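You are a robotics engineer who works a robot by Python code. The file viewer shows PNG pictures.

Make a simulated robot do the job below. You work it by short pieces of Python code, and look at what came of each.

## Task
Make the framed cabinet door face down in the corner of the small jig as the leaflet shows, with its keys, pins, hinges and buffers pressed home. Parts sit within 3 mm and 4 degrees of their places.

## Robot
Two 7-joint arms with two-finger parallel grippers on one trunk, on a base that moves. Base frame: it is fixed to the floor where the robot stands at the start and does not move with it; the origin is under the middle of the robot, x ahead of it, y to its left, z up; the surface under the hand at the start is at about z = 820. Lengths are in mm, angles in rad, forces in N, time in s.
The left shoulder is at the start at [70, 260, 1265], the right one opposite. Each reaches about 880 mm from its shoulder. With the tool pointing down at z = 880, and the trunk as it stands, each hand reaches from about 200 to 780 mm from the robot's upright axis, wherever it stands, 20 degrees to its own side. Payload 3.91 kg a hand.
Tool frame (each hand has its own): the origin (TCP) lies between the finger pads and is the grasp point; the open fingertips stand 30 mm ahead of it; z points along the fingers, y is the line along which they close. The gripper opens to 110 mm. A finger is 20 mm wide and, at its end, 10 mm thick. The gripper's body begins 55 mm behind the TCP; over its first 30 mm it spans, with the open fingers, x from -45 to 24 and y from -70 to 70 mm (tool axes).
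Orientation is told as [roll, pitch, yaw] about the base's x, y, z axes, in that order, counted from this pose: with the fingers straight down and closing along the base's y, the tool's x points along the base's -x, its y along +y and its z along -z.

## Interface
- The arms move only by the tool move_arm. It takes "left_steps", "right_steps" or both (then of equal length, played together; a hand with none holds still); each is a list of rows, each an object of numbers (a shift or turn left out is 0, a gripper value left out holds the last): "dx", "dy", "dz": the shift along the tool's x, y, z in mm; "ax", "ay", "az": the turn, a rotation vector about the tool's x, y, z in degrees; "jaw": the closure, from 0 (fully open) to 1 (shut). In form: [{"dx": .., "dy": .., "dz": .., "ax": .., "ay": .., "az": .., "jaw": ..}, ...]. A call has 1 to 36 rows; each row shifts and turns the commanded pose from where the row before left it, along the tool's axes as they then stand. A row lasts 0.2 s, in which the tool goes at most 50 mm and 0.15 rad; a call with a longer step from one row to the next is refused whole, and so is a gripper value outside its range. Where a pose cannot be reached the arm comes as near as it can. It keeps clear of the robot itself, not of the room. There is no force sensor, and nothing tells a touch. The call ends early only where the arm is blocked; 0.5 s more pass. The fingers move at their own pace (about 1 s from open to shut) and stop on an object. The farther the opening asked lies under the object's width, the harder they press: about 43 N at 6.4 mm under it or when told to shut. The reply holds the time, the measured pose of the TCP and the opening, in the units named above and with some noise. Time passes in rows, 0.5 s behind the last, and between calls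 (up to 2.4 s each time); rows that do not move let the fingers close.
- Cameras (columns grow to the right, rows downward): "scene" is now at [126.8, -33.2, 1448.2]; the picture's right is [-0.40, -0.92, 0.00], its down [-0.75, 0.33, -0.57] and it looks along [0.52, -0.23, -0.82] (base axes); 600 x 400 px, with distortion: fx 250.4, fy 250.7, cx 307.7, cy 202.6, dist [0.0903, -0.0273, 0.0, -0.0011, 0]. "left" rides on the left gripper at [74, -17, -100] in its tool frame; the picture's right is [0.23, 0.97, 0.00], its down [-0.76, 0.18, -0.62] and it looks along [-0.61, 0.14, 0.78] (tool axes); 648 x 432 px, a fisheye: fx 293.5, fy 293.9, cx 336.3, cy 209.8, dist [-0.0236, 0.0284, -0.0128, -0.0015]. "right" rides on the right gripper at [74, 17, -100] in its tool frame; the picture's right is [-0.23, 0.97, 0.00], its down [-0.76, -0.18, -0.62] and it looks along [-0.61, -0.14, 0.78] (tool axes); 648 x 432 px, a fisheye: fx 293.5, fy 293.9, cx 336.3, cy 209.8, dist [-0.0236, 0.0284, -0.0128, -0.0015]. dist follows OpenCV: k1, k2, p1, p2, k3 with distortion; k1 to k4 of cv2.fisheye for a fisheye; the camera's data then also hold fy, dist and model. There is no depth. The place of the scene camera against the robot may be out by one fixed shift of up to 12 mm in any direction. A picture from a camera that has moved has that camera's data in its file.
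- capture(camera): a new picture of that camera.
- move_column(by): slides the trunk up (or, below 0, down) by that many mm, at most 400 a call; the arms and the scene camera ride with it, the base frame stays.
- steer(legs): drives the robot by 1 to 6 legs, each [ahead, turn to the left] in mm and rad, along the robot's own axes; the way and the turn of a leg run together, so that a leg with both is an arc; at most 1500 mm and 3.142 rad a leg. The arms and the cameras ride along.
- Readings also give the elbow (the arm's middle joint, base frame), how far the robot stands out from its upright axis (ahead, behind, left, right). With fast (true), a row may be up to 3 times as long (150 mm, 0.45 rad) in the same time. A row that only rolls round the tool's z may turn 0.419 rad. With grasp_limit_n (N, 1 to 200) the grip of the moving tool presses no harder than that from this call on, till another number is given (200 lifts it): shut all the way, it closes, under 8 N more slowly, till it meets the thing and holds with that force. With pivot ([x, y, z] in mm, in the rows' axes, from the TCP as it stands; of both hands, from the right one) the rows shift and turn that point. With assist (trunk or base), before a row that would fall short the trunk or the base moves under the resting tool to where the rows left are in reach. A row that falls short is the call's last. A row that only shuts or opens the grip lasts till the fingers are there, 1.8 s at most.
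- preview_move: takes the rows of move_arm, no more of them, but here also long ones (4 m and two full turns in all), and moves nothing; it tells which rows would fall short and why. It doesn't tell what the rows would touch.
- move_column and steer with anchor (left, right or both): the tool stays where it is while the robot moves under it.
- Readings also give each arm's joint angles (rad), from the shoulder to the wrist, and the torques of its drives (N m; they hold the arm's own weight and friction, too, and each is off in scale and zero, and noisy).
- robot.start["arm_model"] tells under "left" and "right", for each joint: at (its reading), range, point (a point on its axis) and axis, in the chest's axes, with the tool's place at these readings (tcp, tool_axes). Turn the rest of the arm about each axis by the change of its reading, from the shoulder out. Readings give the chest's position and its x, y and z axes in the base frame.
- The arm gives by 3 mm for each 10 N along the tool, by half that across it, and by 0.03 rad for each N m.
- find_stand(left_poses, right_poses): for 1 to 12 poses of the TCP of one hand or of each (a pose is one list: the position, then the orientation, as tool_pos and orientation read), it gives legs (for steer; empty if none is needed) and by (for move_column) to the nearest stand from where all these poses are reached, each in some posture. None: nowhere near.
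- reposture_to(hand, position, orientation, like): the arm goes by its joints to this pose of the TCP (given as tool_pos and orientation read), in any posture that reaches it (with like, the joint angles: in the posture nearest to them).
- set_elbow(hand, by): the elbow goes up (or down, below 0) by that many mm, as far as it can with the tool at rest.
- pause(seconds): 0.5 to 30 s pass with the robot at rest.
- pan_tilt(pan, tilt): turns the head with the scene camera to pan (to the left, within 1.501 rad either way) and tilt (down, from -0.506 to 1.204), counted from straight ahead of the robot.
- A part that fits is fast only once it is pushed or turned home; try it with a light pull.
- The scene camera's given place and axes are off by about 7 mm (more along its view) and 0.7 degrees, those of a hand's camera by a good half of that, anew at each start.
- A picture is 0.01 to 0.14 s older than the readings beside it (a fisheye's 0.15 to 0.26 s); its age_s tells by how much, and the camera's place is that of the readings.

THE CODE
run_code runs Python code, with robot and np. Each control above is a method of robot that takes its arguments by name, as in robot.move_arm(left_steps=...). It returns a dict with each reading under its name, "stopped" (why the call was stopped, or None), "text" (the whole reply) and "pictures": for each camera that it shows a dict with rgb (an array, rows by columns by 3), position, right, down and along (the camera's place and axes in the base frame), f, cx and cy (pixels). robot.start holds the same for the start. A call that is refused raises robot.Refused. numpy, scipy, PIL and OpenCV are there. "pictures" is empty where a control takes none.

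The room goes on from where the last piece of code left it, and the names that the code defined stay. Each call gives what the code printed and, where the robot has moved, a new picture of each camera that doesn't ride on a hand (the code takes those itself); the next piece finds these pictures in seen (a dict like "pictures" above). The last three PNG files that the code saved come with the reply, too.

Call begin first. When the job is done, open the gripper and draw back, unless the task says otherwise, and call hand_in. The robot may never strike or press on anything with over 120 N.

Request:
begin()

```text
The code runs in /workdir/runs/start0.
clock: 0.0
left_tool_pos: [576.0, 261.7, 1095.2]
left_orientation: [0.0, -0.002, 0.0]
left_grip_width: 110.2
left_joint angles: [1.923, 0.513, -1.876, 1.52, -1.459, 0.311, 2.55]
left_joint torques: [22.92, -1.48, 8.09, -1.24, 0.03, 0.1, 0.14]
left_elbow: [396.3, 421.1, 1374.1]
right_tool_pos: [345.4, -175.2, 1152.8]
right_orientation: [0.001, -0.001, -0.001]
right_grip_width: 110.0
right_joint angles: [2.042, 0.506, -1.463, 2.489, -1.426, 0.511, -2.669]
right_joint torques: [14.25, -2.42, 6.43, -2.77, 0.03, 0.07, -0.12]
right_elbow: [377.1, -418.9, 1426.5]
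trunk travel left (down, up): [-775.0, 165.0]
robot x, y, heading: [-1.2, 3.8, 0.006]
stands out: [629.0, 284.0, 499.0, 486.0]
chest position: [0.1, 0.2, 1264.4]
chest axes: [[1.0, 0.0, -0.0002], [0.0, 1.0, 0.0], [0.0002, 0.0, 1.0]]
head pan, tilt: [-0.41, 0.963]
at 0 s; pictures: scene
```

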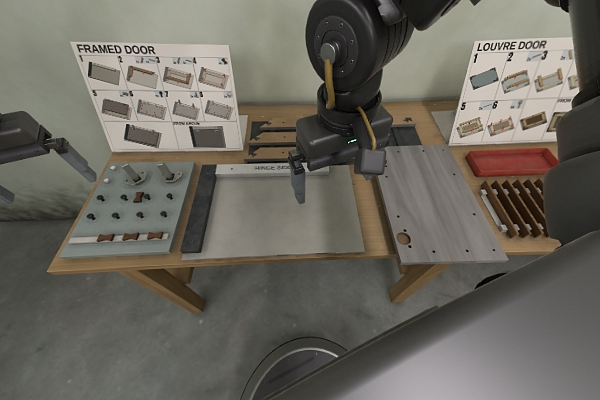

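```python
import numpy as np, cv2, json
from PIL import Image
print(robot.start.keys())
for k,v in robot.start.items():
    if k not in ('pictures',): print(k, v if k!='text' else '')
print({k:{kk:(vv if kk!='rgb' else vv.shape) for kk,vv in v.items()} for k,v in robot.start['pictures'].items()})
def save(p,name,s=2,crop=None):
    im=p['rgb'] if isinstance(p,dict) else p
    if crop: im=im[crop[1]:crop[3],crop[0]:crop[2]]
    Image.fromarray(np.ascontiguousarray(im)).resize((int(im.shape[1]*s),int(im.shape[0]*s)),Image.LANCZOS).save(name+'.png')
r=robot.capture(camera='left'); print(r.keys()); L=r['pictures']['left']
R=robot.capture(camera='right')['pictures']['right']
print({kk:(vv if kk!='rgb' else vv.shape) for kk,vv in L.items()})
save(robot.start['pictures']['scene'],'s',2.5);save(L,'l');save(R,'r')
```

```text
dict_keys(['stopped', 'text', 'clock', 'left_tool_pos', 'left_orientation', 'left_grip_width', 'left_joint angles', 'left_joint torques', 'left_elbow', 'right_tool_pos', 'right_orientation', 'right_grip_width', 'right_joint angles', 'right_joint torques', 'right_elbow', 'trunk travel left (down, up)', 'robot x, y, heading', 'stands out', 'chest position', 'chest axes', 'head pan, tilt', 'pictures', 'arm_model'])
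stopped None
text 
clock 0.0
left_tool_pos [576.0, 261.7, 1095.2]
left_orientation [0.0, -0.002, 0.0]
left_grip_width 110.2
left_joint angles [1.923, 0.513, -1.876, 1.52, -1.459, 0.311, 2.55]
left_joint torques [22.92, -1.48, 8.09, -1.24, 0.03, 0.1, 0.14]
left_elbow [396.3, 421.1, 1374.1]
right_tool_pos [345.4, -175.2, 1152.8]
right_orientation [0.001, -0.001, -0.001]
right_grip_width 110.0
right_joint angles [2.042, 0.506, -1.463, 2.489, -1.426, 0.511, -2.669]
right_joint torques [14.25, -2.42, 6.43, -2.77, 0.03, 0.07, -0.12]
right_elbow [377.1, -418.9, 1426.5]
trunk travel left (down, up) [-775.0, 165.0]
robot x, y, heading [-1.2, 3.8, 0.006]
stands out [629.0, 284.0, 499.0, 486.0]
chest position [0.1, 0.2, 1264.4]
chest axes [[1.0, 0.0, -0.0002], [0.0, 1.0, 0.0], [0.0002, 0.0, 1.0]]
head pan, tilt [-0.41, 0.963]
arm_model {'left': {'at': [1.92335, 0.51278, -1.87588, 1.52105, -1.45997, 0.31154, 2.5494], 'range': [[-1.15192, 2.96706], [-0.40143, 2.56563], [-2.56563, 2.56563], [0.03491, 2.51327], [-1.46608, 1.46608], [-2.00713, 2.00713], [-3.00197, 3.00197]], 'point': [[69.8, 187.8, 0.1], [69.8, 260.1, 0.1], [162.6, 315.8, 34.3], [396.0, 420.0, 110.3], [555.8, 249.5, 95.4], [575.5, 262.7, 21.6], [575.5, 262.7, -33.4]], 'axis': [[0.0, -1.0, 0.0], [-0.3455, 0.0, 0.9384], [-0.8177, -0.4906, -0.3011], [0.1913, 0.2618, -0.946], [-0.7897, -0.5313, -0.3067], [-0.5582, 0.8297, -0.0002], [-0.0003, 0.0, 1.0]], 'slides': [False, False, False, False, False, False, False], 'tcp': [575.6, 262.7, -168.4], 'tool_axes': [[-1.0, 0.0, -0.0003], [0.0, 1.0, 0.0], [0.0003, 0.0, -1.0]]}, 'right': {'at': [2.04169, 0.50702, -1.46346, 2.48901, -1.42611, 0.51068, -2.66931], 'range': [[-1.15192, 2.96706], [-0.40143, 2.56563], [-2.56563, 2.56563], [0.03491, 2.51327], [-1.46608, 1.46608], [-2.00713,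 2.00713], [-3.00197, 3.00197]], 'point': [[69.8, -187.8, 0.1], [69.8, -260.2, 0.1], [158.2, -315.3, 45.1], [376.4, -417.0, 160.0], [310.6, -192.7, 146.4], [344.4, -175.3, 78.8], [344.5, -175.1, 23.8]], 'axis': [[0.0, -1.0, 0.0], [0.4538, 0.0, -0.8911], [0.779, -0.4856, 0.3967], [-0.4976, -0.0937, 0.8623], [0.7762, 0.3958, 0.4909], [-0.455, 0.8905, 0.0015], [0.0015, 0.0024, -1.0]], 'slides': [False, False, False, False, False, False, False], 'tcp': [344.7, -174.8, -111.2], 'tool_axes': [[-1.0, 0.0, -0.0015], [0.0, 1.0, 0.0024], [0.0015, 0.0024, -1.0]]}}
{'scene': {'position': array([ 126.8,  -33.2, 1448.2]), 'right': array([-3.986e-01, -9.171e-01,  1.000e-04]), 'down': array([-0.7531,  0.3272, -0.5708]), 'along': array([ 0.5235, -0.2276, -0.8211]), 'f': 250.4, 'cx': 307.7, 'cy': 202.6, 'fy': 250.7, 'dist': array([ 0.0903, -0.0273,  0.    , -0.0011,  0.    ]), 'model': 'radial', 'age_s': 0.028, 'rgb': (400, 600, 3)}, 'right': {'position': array([ 271.1, -156.8, 1254.1]), 'right': array([0.2263, 0.974 , 0.0024]), 'down': array([ 0.7611, -0.1784,  0.6236]), 'along': array([ 0.608 , -0.1393, -0.7817]), 'f': 293.5, 'cx': 336.3, 'cy': 209.8, 'fy': 293.9, 'dist': array([-0.0236,  0.0284, -0.0128, -0.0015]), 'model': 'fisheye', 'age_s': 0.208, 'rgb': (432, 648, 3)}, 'left': {'position': array([ 502.8,  246.2, 1197.6]), 'right': array([-2.276e-01,  9.737e-01, -1.000e-04]), 'down': array([0.7623, 0.1782, 0.6223]), 'along': array([ 0.6059,  0.1416, -0.7828]), 'f': 293.5, 'cx': 336.3, 'cy': 209.8, 'fy': 293.9, 'dist': array([-0.0236,  0.0284, -0.0128, -0.0015]), 'model': 'fisheye', 'age_s': 0.204, 'rgb': (432, 648, 3)}}
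dict_keys(['stopped', 'text', 'taken', 'pictures'])
{'position': array([ 502.8,  246.2, 1197.6]), 'right': array([-2.276e-01,  9.737e-01, -1.000e-04]), 'down': array([0.7623, 0.1782, 0.6223]), 'along': array([ 0.6059,  0.1416, -0.7828]), 'f': 293.5, 'cx': 336.3, 'cy': 209.8, 'fy': 293.9, 'dist': array([-0.0236,  0.0284, -0.0128, -0.0015]), 'model': 'fisheye', 'age_s': 0.204, 'rgb': (432, 648, 3)}
at 0 s; pictures: s.png, l.png, r.png
```

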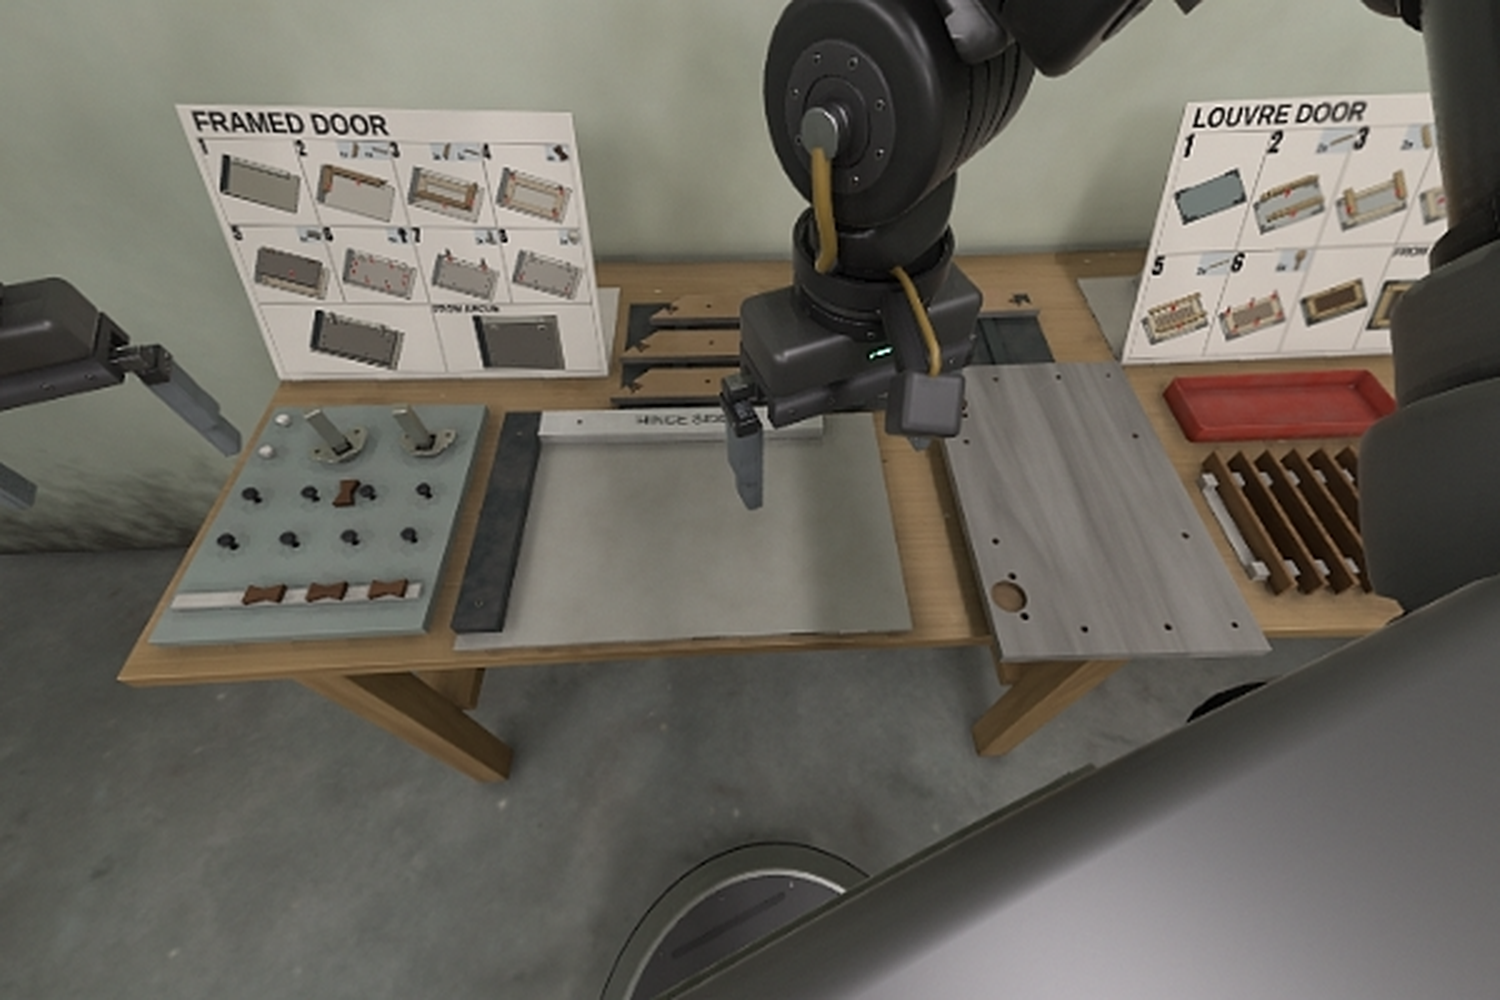

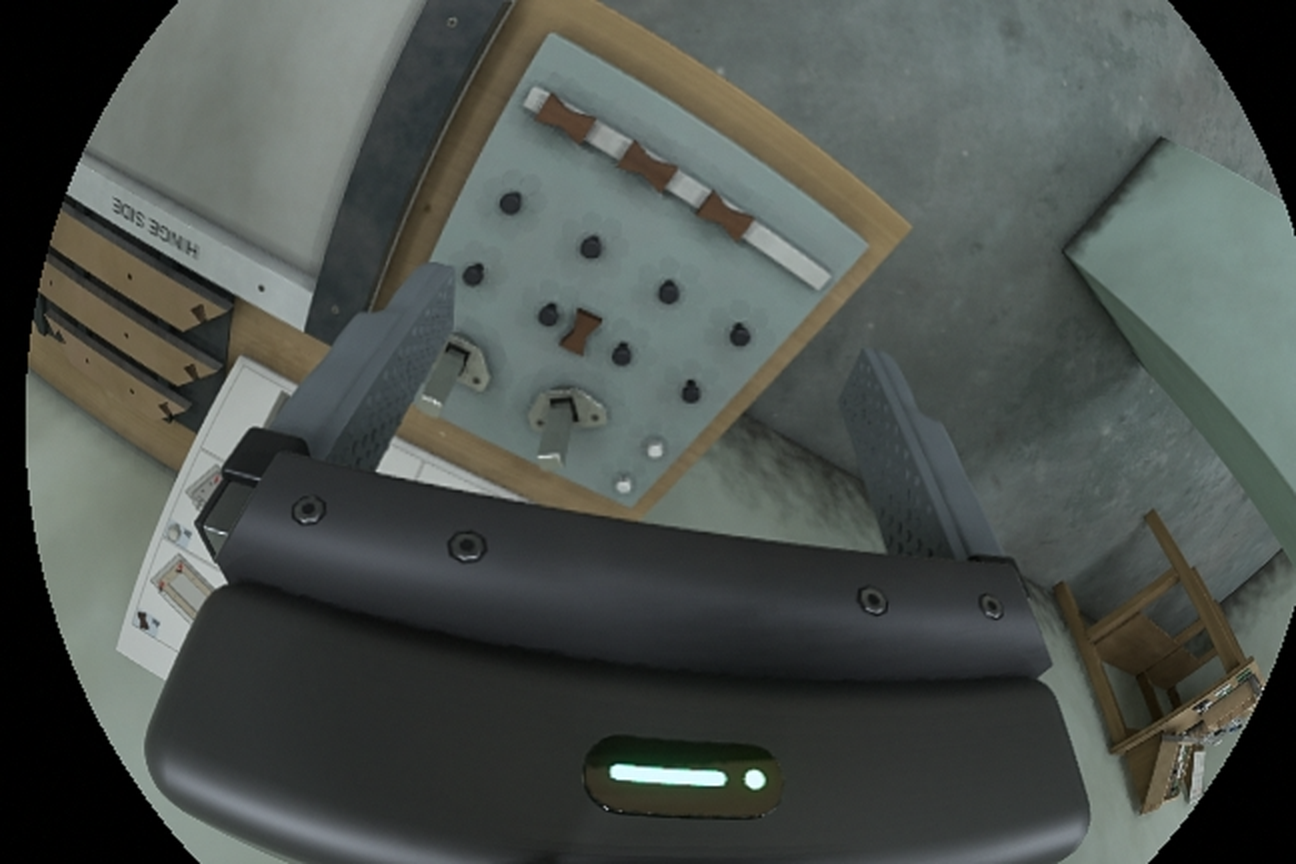

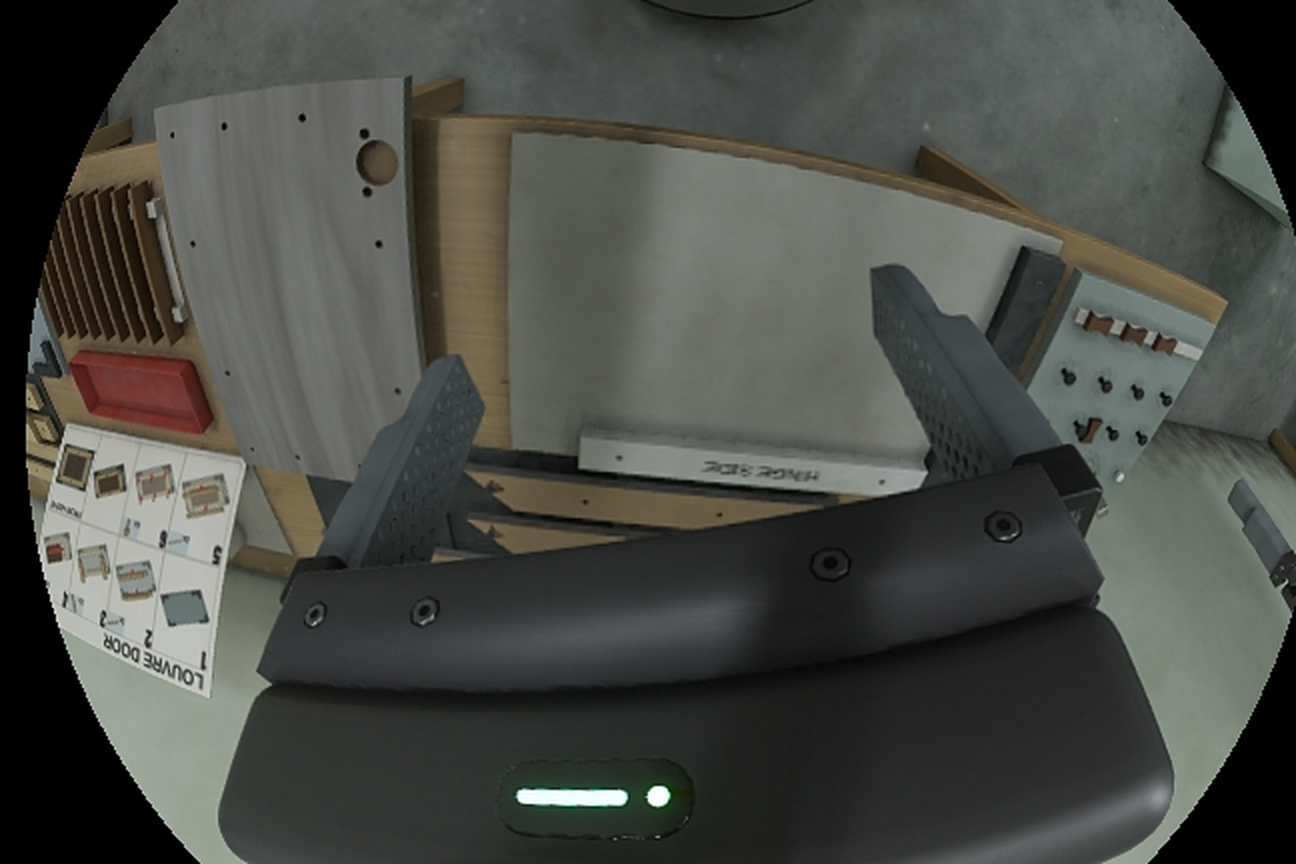

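```python
lib = r'''
import numpy as np, cv2, json, time
from PIL import Image, ImageDraw
from scipy.spatial.transform import Rotation as Rot
R0=np.diag([-1.,1,-1])
def o2R(o): return Rot.from_euler('xyz',o).as_matrix()@R0
def R2o(R): return Rot.from_matrix(R@R0).as_euler('xyz')
def camR(p): 
    M=np.array([p['right'],p['down'],p['along']],float)
    u,s,vt=np.linalg.svd(M); return u@vt
def proj(p,X):
    X=np.asarray(X,float); sh=X.shape[:-1]; X=X.reshape(-1,3)
    c=(X-p['position'])@camR(p).T
    d=p['dist']
    if p['model']=='fisheye':
        r=np.hypot(c[:,0],c[:,1]); th=np.arctan2(r,c[:,2]); t2=th*th
        td=th*(1+d[0]*t2+d[1]*t2**2+d[2]*t2**3+d[3]*t2**4)
        s=td/np.maximum(r,1e-9); x=c[:,0]*s; y=c[:,1]*s
        bad=th>1.35
    else:
        z=np.maximum(c[:,2],1e-6); a=c[:,0]/z;b=c[:,1]/z;r2=a*a+b*b
        k=1+d[0]*r2+d[1]*r2**2+d[4]*r2**3
        x=a*k+2*d[2]*a*b+d[3]*(r2+2*a*a); y=b*k+d[2]*(r2+2*b*b)+2*d[3]*a*b
        bad=(r2>2.6)|(c[:,2]<=0)
    u=np.stack([x*p['f']+p['cx'],y*p['fy']+p['cy']],-1); u[bad]=-1e4
    return u.reshape(sh+(2,))
def ray(p,uv):
    uv=np.asarray(uv,float); sh=uv.shape[:-1]; uv=uv.reshape(-1,2)
    K=np.array([[p['f'],0,p['cx']],[0,p['fy'],p['cy']],[0,0,1]])
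    if p['model']=='fisheye':
        x=(uv[:,0]-p['cx'])/p['f'];y=(uv[:,1]-p['cy'])/p['fy'];td=np.hypot(x,y);th=td.copy();d=p['dist']
        for i in range(30):
            t2=th*th; th=td/(1+d[0]*t2+d[1]*t2**2+d[2]*t2**3+d[3]*t2**4)
        s=np.sin(th)/np.maximum(td,1e-12); c=np.stack([x*s,y*s,np.cos(th)],-1)
    else:
        n=cv2.undistortPointsIter(uv.reshape(-1,1,2),K,np.array(p['dist'],float),None,None,(3,50,1e-9)).reshape(-1,2)
        c=np.c_[n,np.ones(len(n))]; c/=np.linalg.norm(c,axis=1)[:,None]
    return (c@camR(p)).reshape(sh+(3,))
def hit(p,uv,z):
    d=ray(p,uv); t=(z-p['position'][2])/d[...,2]
    return p['position']+d*t[...,None]
def tri(obs):
    A=np.zeros((3,3));b=np.zeros(3)
    for p,uv in obs:
        d=ray(p,uv);M=np.eye(3)-np.outer(d,d);A+=M;b+=M@p['position']
    X=np.linalg.solve(A,b)
    return X,[np.round(proj(p,X)-uv,1) for p,uv in obs]
def save(p,name,s=2,crop=None):
    im=p['rgb'] if isinstance(p,dict) else p
    if crop: im=im[crop[1]:crop[3],crop[0]:crop[2]]
    Image.fromarray(np.ascontiguousarray(im)).resize((int(im.shape[1]*s),int(im.shape[0]*s)),Image.LANCZOS).save(name+'.png')
def warp(p,O,U,V,w,h):
    jj,ii=np.meshgrid(np.arange(w),np.arange(h))
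    X=np.array(O)+jj[...,None]*np.array(U)+ii[...,None]*np.array(V)
    uv=proj(p,X).astype(np.float32)
    return cv2.remap(p['rgb'],uv[...,0],uv[...,1],cv2.INTER_CUBIC)
'''
open('lib.py','w').write(lib); exec(lib)
S=robot.start['pictures']['scene']
for n,uv in dict(tl=(118,680),tr=(985,640),jig0=(455,648),jig1=(912,629),lf0=(280,378),lf1=(608,374),fence0=(543,412),fence1=(822,420), back=(620,262)).items():
    print(n,hit(S,(np.array(uv)+.5)/2.5-.5,820).round())
im=warp(S,[1000,600,820],[0,-1,0],[-1,0,0],1400,1000); save(im,'m',1)
```

```text
tl [592. 455. 820.]
tr [ 281. -347.  820.]
jig0 [495. 162. 820.]
jig1 [ 321. -284.  820.]
lf0 [987. 316. 820.]
lf1 [829. -88. 820.]
fence0 [792.  11. 820.]
fence1 [ 631. -329.  820.]
back [1074. -177.  820.]
at 0 s; pictures: m.png
```

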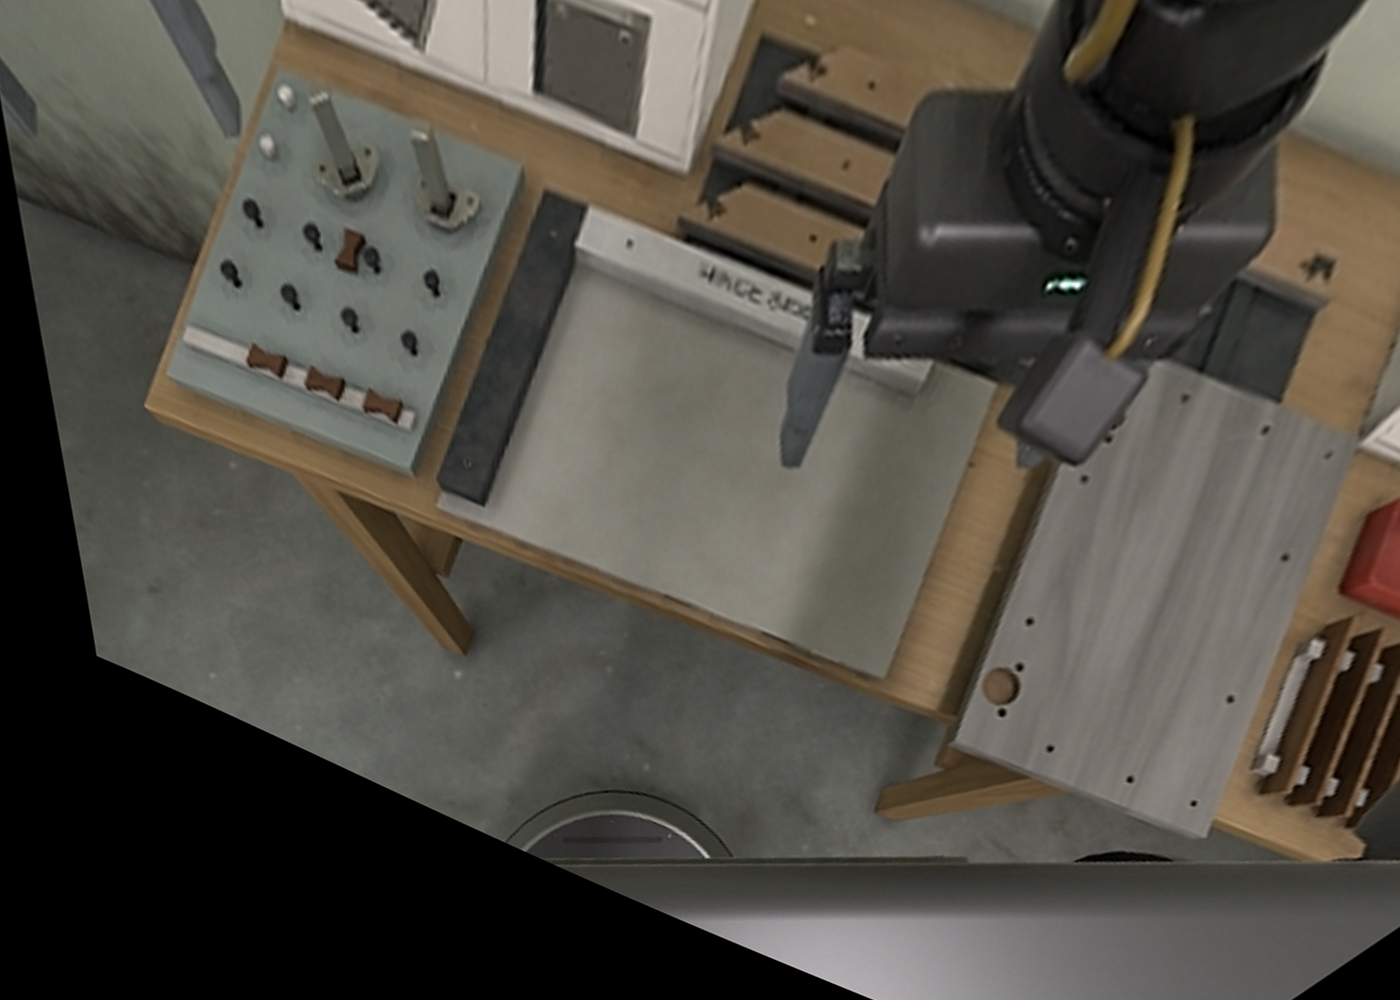

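```python
lib2 = r'''
ST={}
def upd(r):
    for k,v in r.items():
        if k not in('pictures',): ST[k]=v
    if r.get('stopped'): print('STOPPED:',r['stopped'])
    return r
def pose(h): return np.array(ST[h+'_tool_pos'],float), o2R(ST[h+'_orientation'])
def rows_between(p0,R0_,p1,R1,step=40,rstep=0.13,nmin=1):
    rv=Rot.from_matrix(R0_.T@R1).as_rotvec()
    n=int(max(nmin,np.ceil(np.linalg.norm(p1-p0)/step),np.ceil(np.linalg.norm(rv)/rstep)))
    rows=[];Rc=R0_.copy();dR=Rot.from_rotvec(rv/n).as_matrix();a=np.degrees(rv/n)
    for i in range(n):
        d=Rc.T@((p1-p0)/n)
        rows.append(dict(dx=float(d[0]),dy=float(d[1]),dz=float(d[2]),ax=float(a[0]),ay=float(a[1]),az=float(a[2])))
        Rc=Rc@dR
    return rows
def run(h,rows,**kw):
    for i in range(0,len(rows),36):
        r=upd(robot.move_arm(**{h+'_steps':rows[i:i+36]},**kw))
        if r.get('stopped'): break
    return r
def cap(c):
    p=robot.capture(camera=c)['pictures'][c]
    if c!='scene': p['tp'],p['tR']=pose(c); p['hand']=c
    return p
def preview(h,p1,R1):
    p0,Rc=pose(h); rows=rows_between(p0,Rc,np.array(p1,float),R1,step=60,rstep=.2)
    return robot.preview_move(**{h+'_steps':rows[:36]})['text']
'''
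open('lib2.py','w').write(lib2); exec(lib2)
upd(robot.start)
r=upd(robot.steer(legs=[[0,-0.37]])); print(r['text'])
r=upd(robot.pan_tilt(pan=0.35,tilt=0.6)); print(r['text']); print(r['pictures'].keys())
```

```text
clock: 2.0
left_tool_pos: [632.5, 34.2, 1096.0]
left_orientation: [-0.001, 0.0, -0.371]
left_grip_width: 110.2
left_joint angles: [1.923, 0.511, -1.874, 1.52, -1.461, 0.311, 2.55]
left_joint torques: [23.35, -2.23, 7.4, -1.42, 0.05, 0.04, 0.07]
left_elbow: [522.6, 249.7, 1375.4]
right_tool_pos: [257.6, -289.0, 1152.3]
right_orientation: [0.003, 0.0, -0.373]
right_grip_width: 110.0
right_joint angles: [2.04, 0.506, -1.464, 2.489, -1.426, 0.51, -2.669]
right_joint torques: [14.56, -1.91, 6.52, -2.66, 0.05, 0.07, -0.13]
right_elbow: [199.5, -524.8, 1422.8]
trunk travel left (down, up): [-775.0, 165.0]
robot x, y, heading: [4.2, 0.2, -0.369]
stands out: [629.0, 284.0, 497.0, 488.0]
chest position: [-0.5, -1.7, 1264.0]
chest axes: [[0.9316, -0.3634, -0.0002], [0.3634, 0.9316, 0.001], [-0.0002, -0.001, 1.0]]
head pan, tilt: [-0.41, 0.963]
clock: 3.5
left_tool_pos: [632.7, 35.5, 1096.7]
left_orientation: [-0.001, 0.0, -0.371]
left_grip_width: 110.2
left_joint angles: [1.923, 0.511, -1.874, 1.52, -1.461, 0.311, 2.55]
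left_joint torques: [23.01, -1.92, 7.76, -1.32, 0.05, 0.14, 0.12]
left_elbow: [522.6, 249.7, 1375.4]
right_tool_pos: [257.9, -288.3, 1154.2]
right_orientation: [0.001, 0.0, -0.373]
right_grip_width: 110.0
right_joint angles: [2.04, 0.506, -1.463, 2.489, -1.426, 0.51, -2.669]
right_joint torques: [14.08, -2.46, 6.67, -3.04, 0.03, 0.06, -0.11]
right_elbow: [199.5, -524.8, 1422.8]
trunk travel left (down, up): [-775.0, 165.0]
robot x, y, heading: [4.2, 0.2, -0.369]
stands out: [629.0, 284.0, 498.0, 486.0]
chest position: [-0.2, -0.9, 1265.6]
chest axes: [[0.9317, -0.3633, -0.0002], [0.3633, 0.9317, -0.0001], [0.0002, 0.0, 1.0]]
head pan, tilt: [0.353, 0.602]
dict_keys([])
at 4 s; pictures: scene
```

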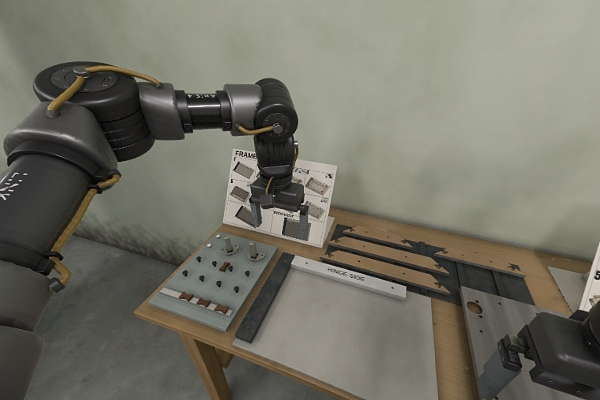

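```python
lib3 = r'''
TH=-0.37
Q=Rot.from_euler('z',TH).as_matrix()
def pose(h): return Q.T@np.array(ST[h+'_tool_pos'],float), Q.T@o2R(ST[h+'_orientation'])
def toT(p):
    q=dict(p)
    for k in('position','right','down','along'): q[k]=Q.T@np.array(p[k],float)
    return q
def cap(c):
    p=toT(robot.capture(camera=c)['pictures'][c])
    if c!='scene': p['tp'],p['tR']=pose(c); p['hand']=c
    return p
def D(yaw=0,pitch=0,roll=0): return o2R(np.radians([roll,pitch,yaw]))
def show(h):
    p,R=pose(h); print(h,p.round(1),np.degrees(R2o(R)).round(2),'w',ST[h+'_grip_width'],'q',ST[h+'_joint angles'],'t',ST['clock'])
def goto(h,p1,R1=None,jaw=None,step=40,rstep=.13,**kw):
    p0,Rc=pose(h)
    if R1 is None:R1=Rc
    rows=rows_between(p0,Rc,np.array(p1,float),R1,step,rstep)
    if jaw is not None: rows[0]['jaw']=float(jaw)
    r=run(h,rows,**kw)
    p,R=pose(h); e=np.linalg.norm(p-p1); ea=np.degrees(Rot.from_matrix(R.T@R1).magnitude())
    if e>4 or ea>1.5: print('OFF',(p-p1).round(1),round(ea,1),r['text'][-400:])
    return r
'''
open('lib3.py','w').write(lib3); exec(lib3)
S=toT(robot.start['pictures']['scene'])
for uv,v in (((176,104),652),((574,113),218)):
    d=ray(S,(np.array(uv)+.5)/2.5-.5); t=(v-S['position'][1])/d[1]; print(S['position']+t*d)
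S2=cap('scene'); save(S2,'s',2.5)
show('left');show('right')
print(preview('left',[690,430,1000],D(0,-50)))
```

```text
[ 961.34482987  652.         1086.93245743]
[ 978.72273281  218.         1075.40708384]
left [ 577.   261.9 1096.7] [-0.06  0.   -0.06] w 110.2 q [1.923, 0.511, -1.874, 1.52, -1.461, 0.311, 2.55] t 3.5
right [ 344.7 -175.5 1154.2] [ 0.06  0.   -0.17] w 110.0 q [2.04, 0.506, -1.463, 2.489, -1.426, 0.51, -2.669] t 3.5
every row is in reach
at 4 s; pictures: scene, s.png
```

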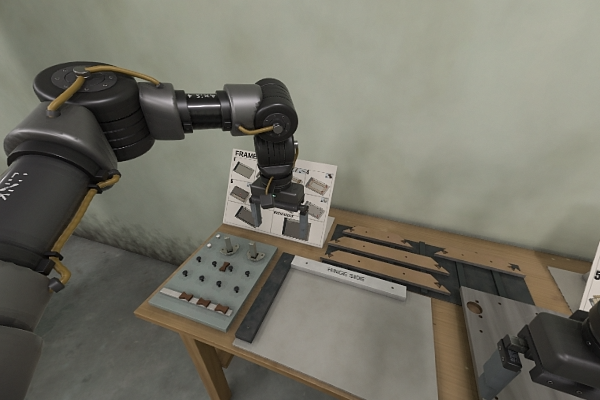

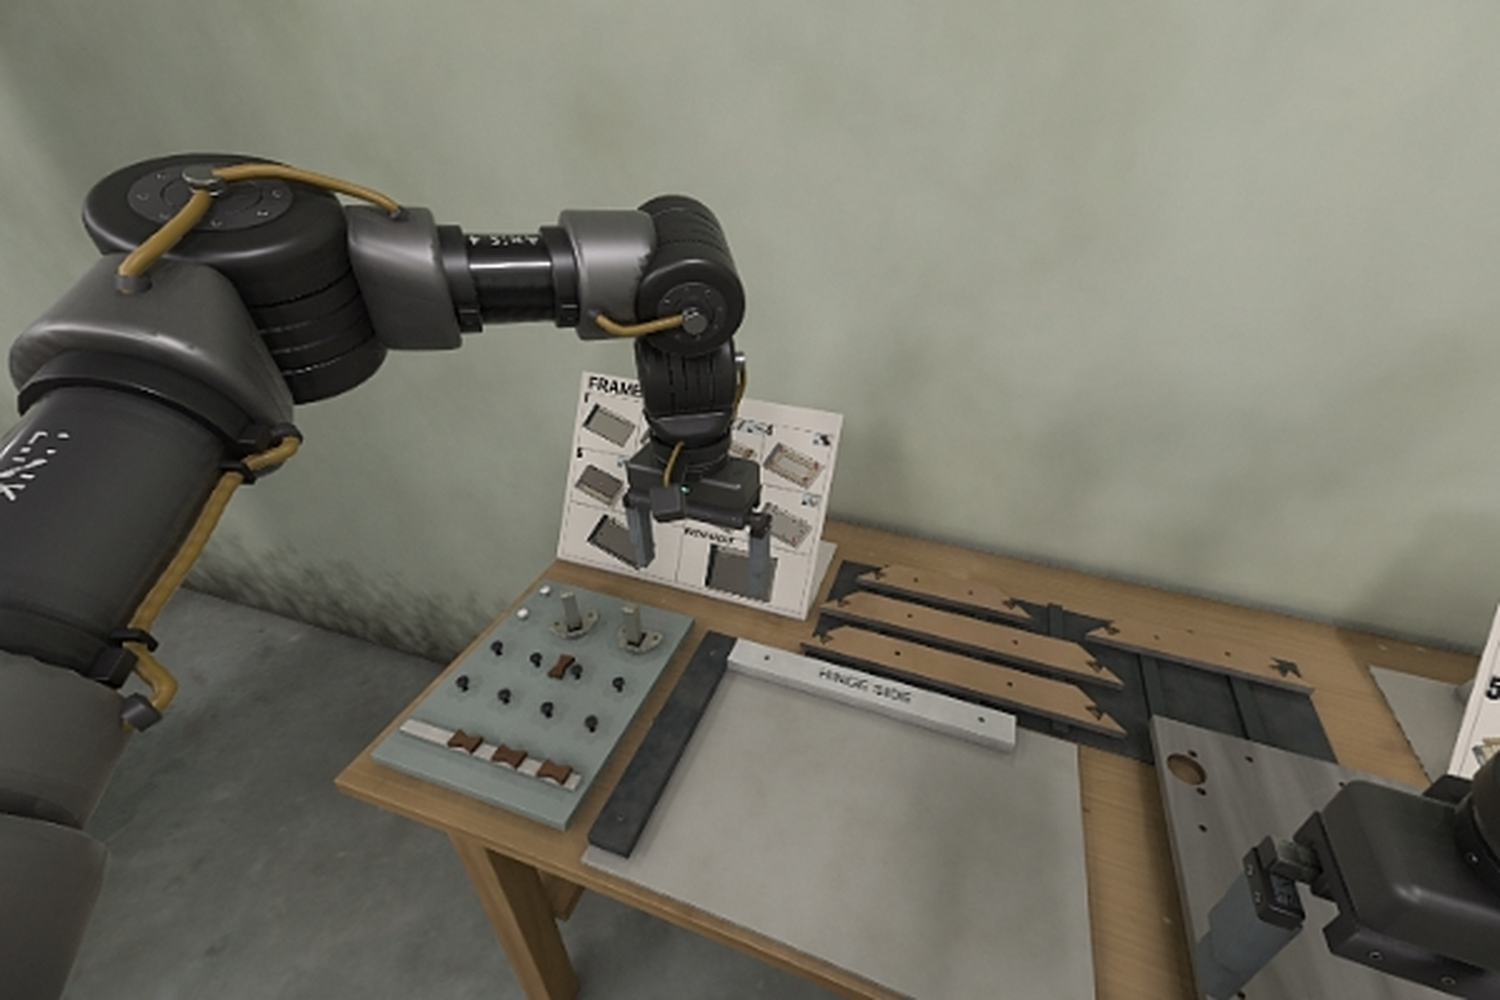

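```python
LO=np.array([805,652,825.]); LU=np.array([0,-1.,0]); LV=np.array([165,0,255.]); LV/=np.linalg.norm(LV); LN=np.array([-LV[2],0,LV[0]])
def leafpose(a,b,d,pitch=-35):
    R=D(0,pitch); c=LO+a*LU+b*LV+d*LN+np.array([0,-15,0])
    return c-R@np.array([74,-17,-100.]),R
p,R=leafpose(217,180,260); print(p,preview('left',p,R))
goto('left',p,R); show('left')
A=cap('left'); 
im=warp(A,LO+LV*330-LU*20,LU/3,-LV/3,1440,1050); save(im,'m',1); save(A,'l')
```

```text
[ 802.47188412  437.         1077.89741247] every row is in reach
left [ 801.   433.5 1077.7] [  0.17 -35.01  -0.23] w 110.2 q [1.754, 0.513, -2.053, 0.716, -0.817, 0.218, 1.953] t 5.6
at 6 s; pictures: scene, m.png, l.png
```

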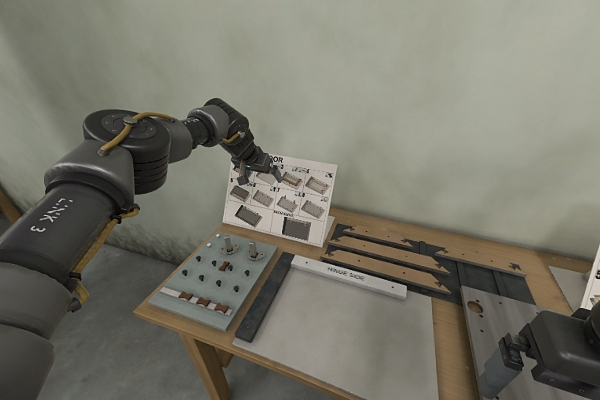

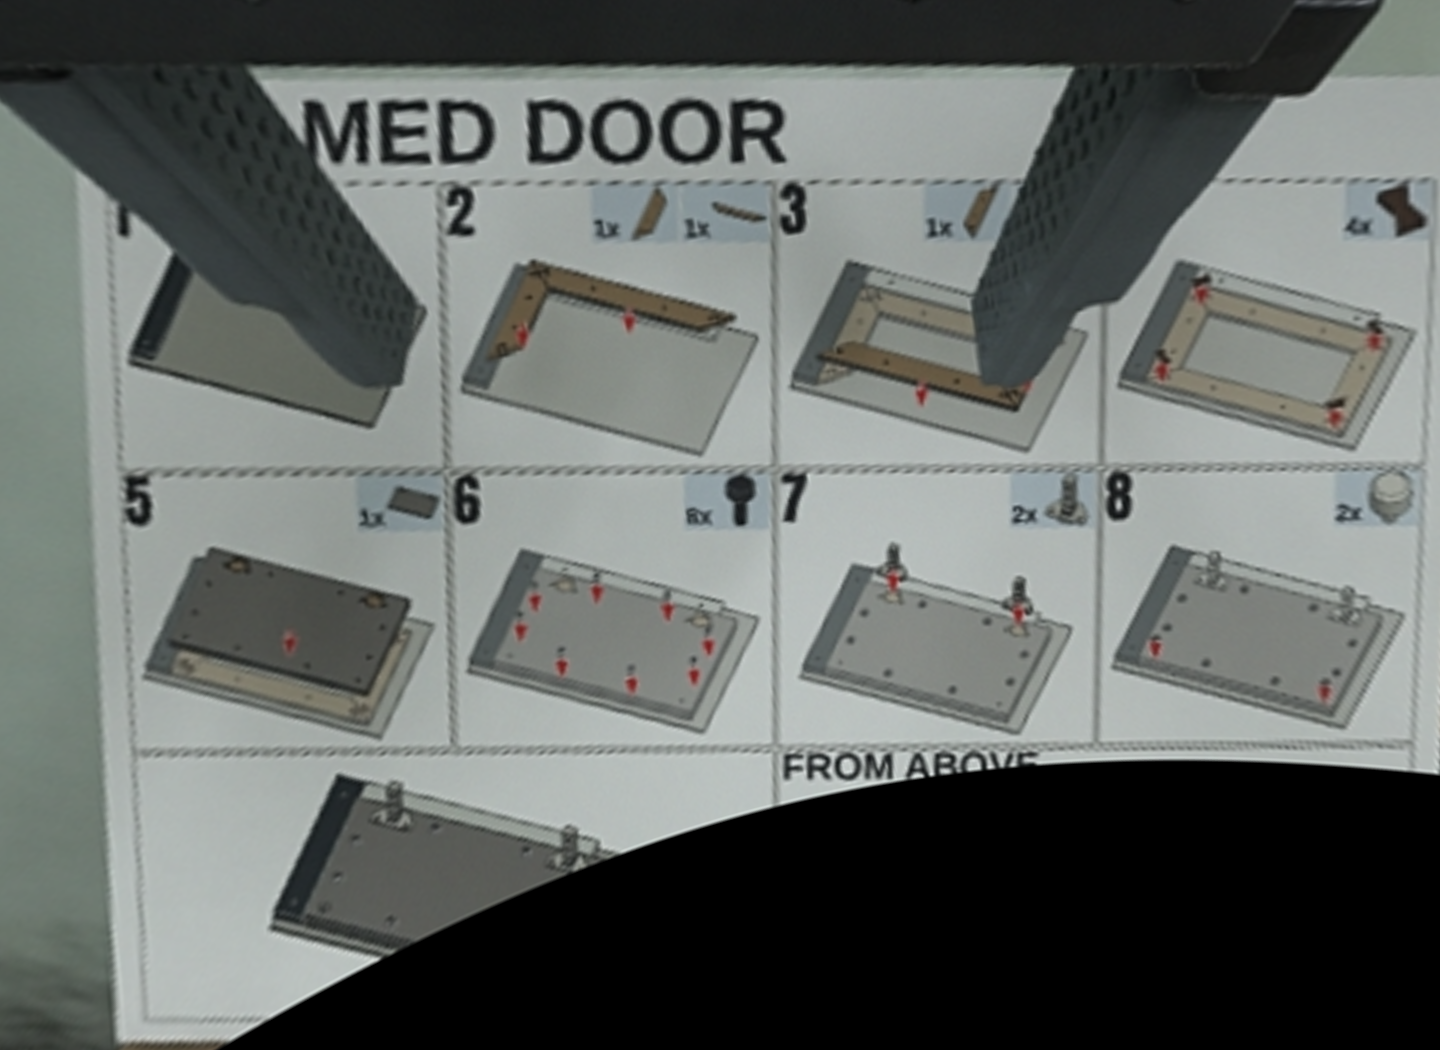

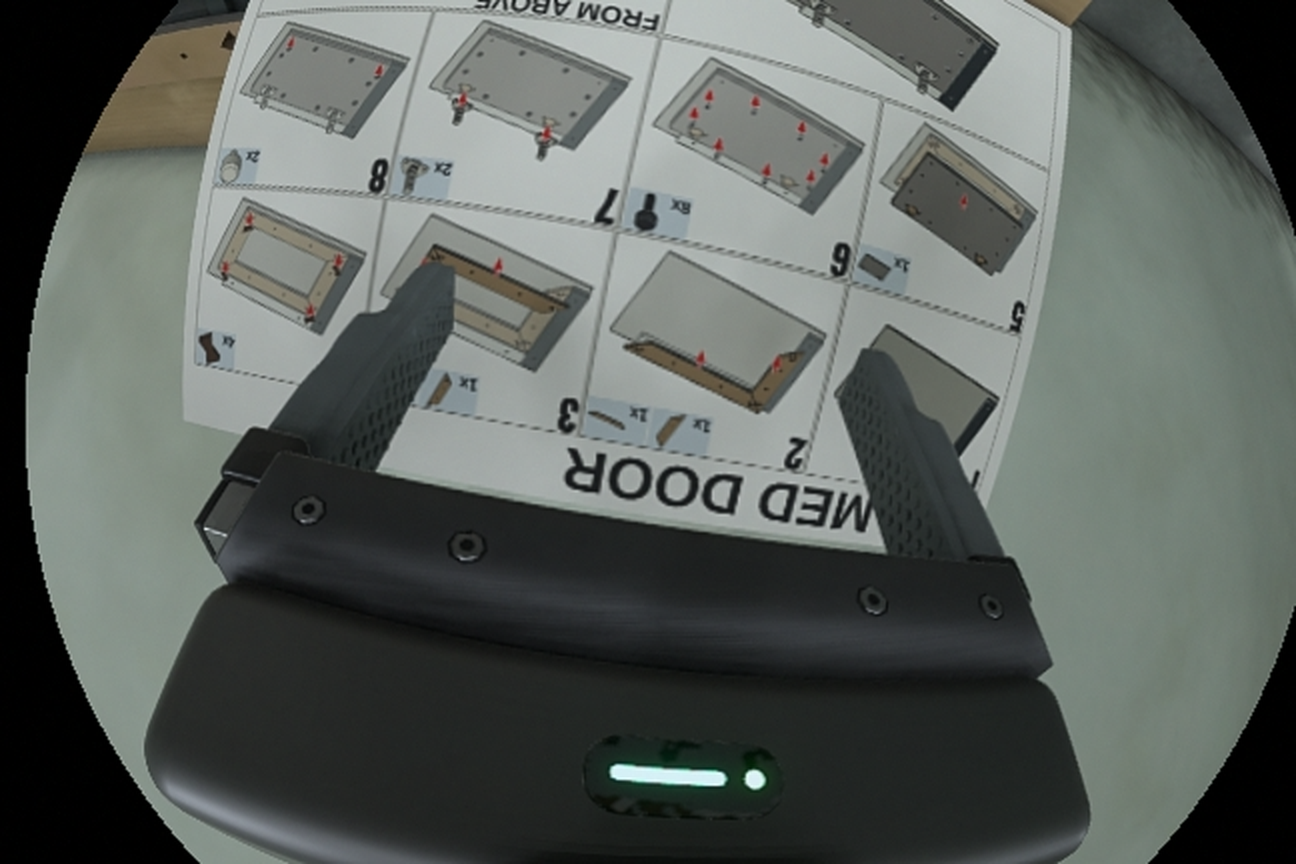

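```python
p,R=leafpose(250,230,200); goto('left',p,R); A=cap('left')
save(warp(A,LO+LV*300+LU*100,LU/4.5,-LV/4.5,1500,700),'m1',1)
p,R=leafpose(320,70,200); print(p); goto('left',p,R); B=cap('left')
save(warp(B,LO+LV*200+LU*200,LU/5,-LV/5,1300,1000),'m2',1)
p,R=leafpose(130,70,200); print(p); goto('left',p,R); C=cap('left')
save(warp(C,LO+LV*200+LU*0,LU/5,-LV/5,1300,1000),'m3',1)
```

```text
OFF [-37.1  12.9  -4.3] 0.5 , 0.07, -0.1]
right_elbow: [199.9, -526.0, 1424.6]
left joints allow a turn about the tool's z of: [5.236, -0.698]
trunk travel left (down, up): [-775.0, 165.0]
robot x, y, heading: [4.2, 0.2, -0.369]
stands out: [868.0, 284.0, 489.0, 487.0]
chest position: [-0.6, -0.5, 1262.4]
chest axes: [[0.9317, -0.3633, -0.0004], [0.3633, 0.9317, 0.0003], [0.0002, -0.0004, 1.0]]
head pan, tilt: [0.353, 0.602]
[793.08845295 334.         952.94961849]
[793.08845295 524.         952.94961849]
at 11 s; pictures: scene, m1.png, m2.png, m3.png
```

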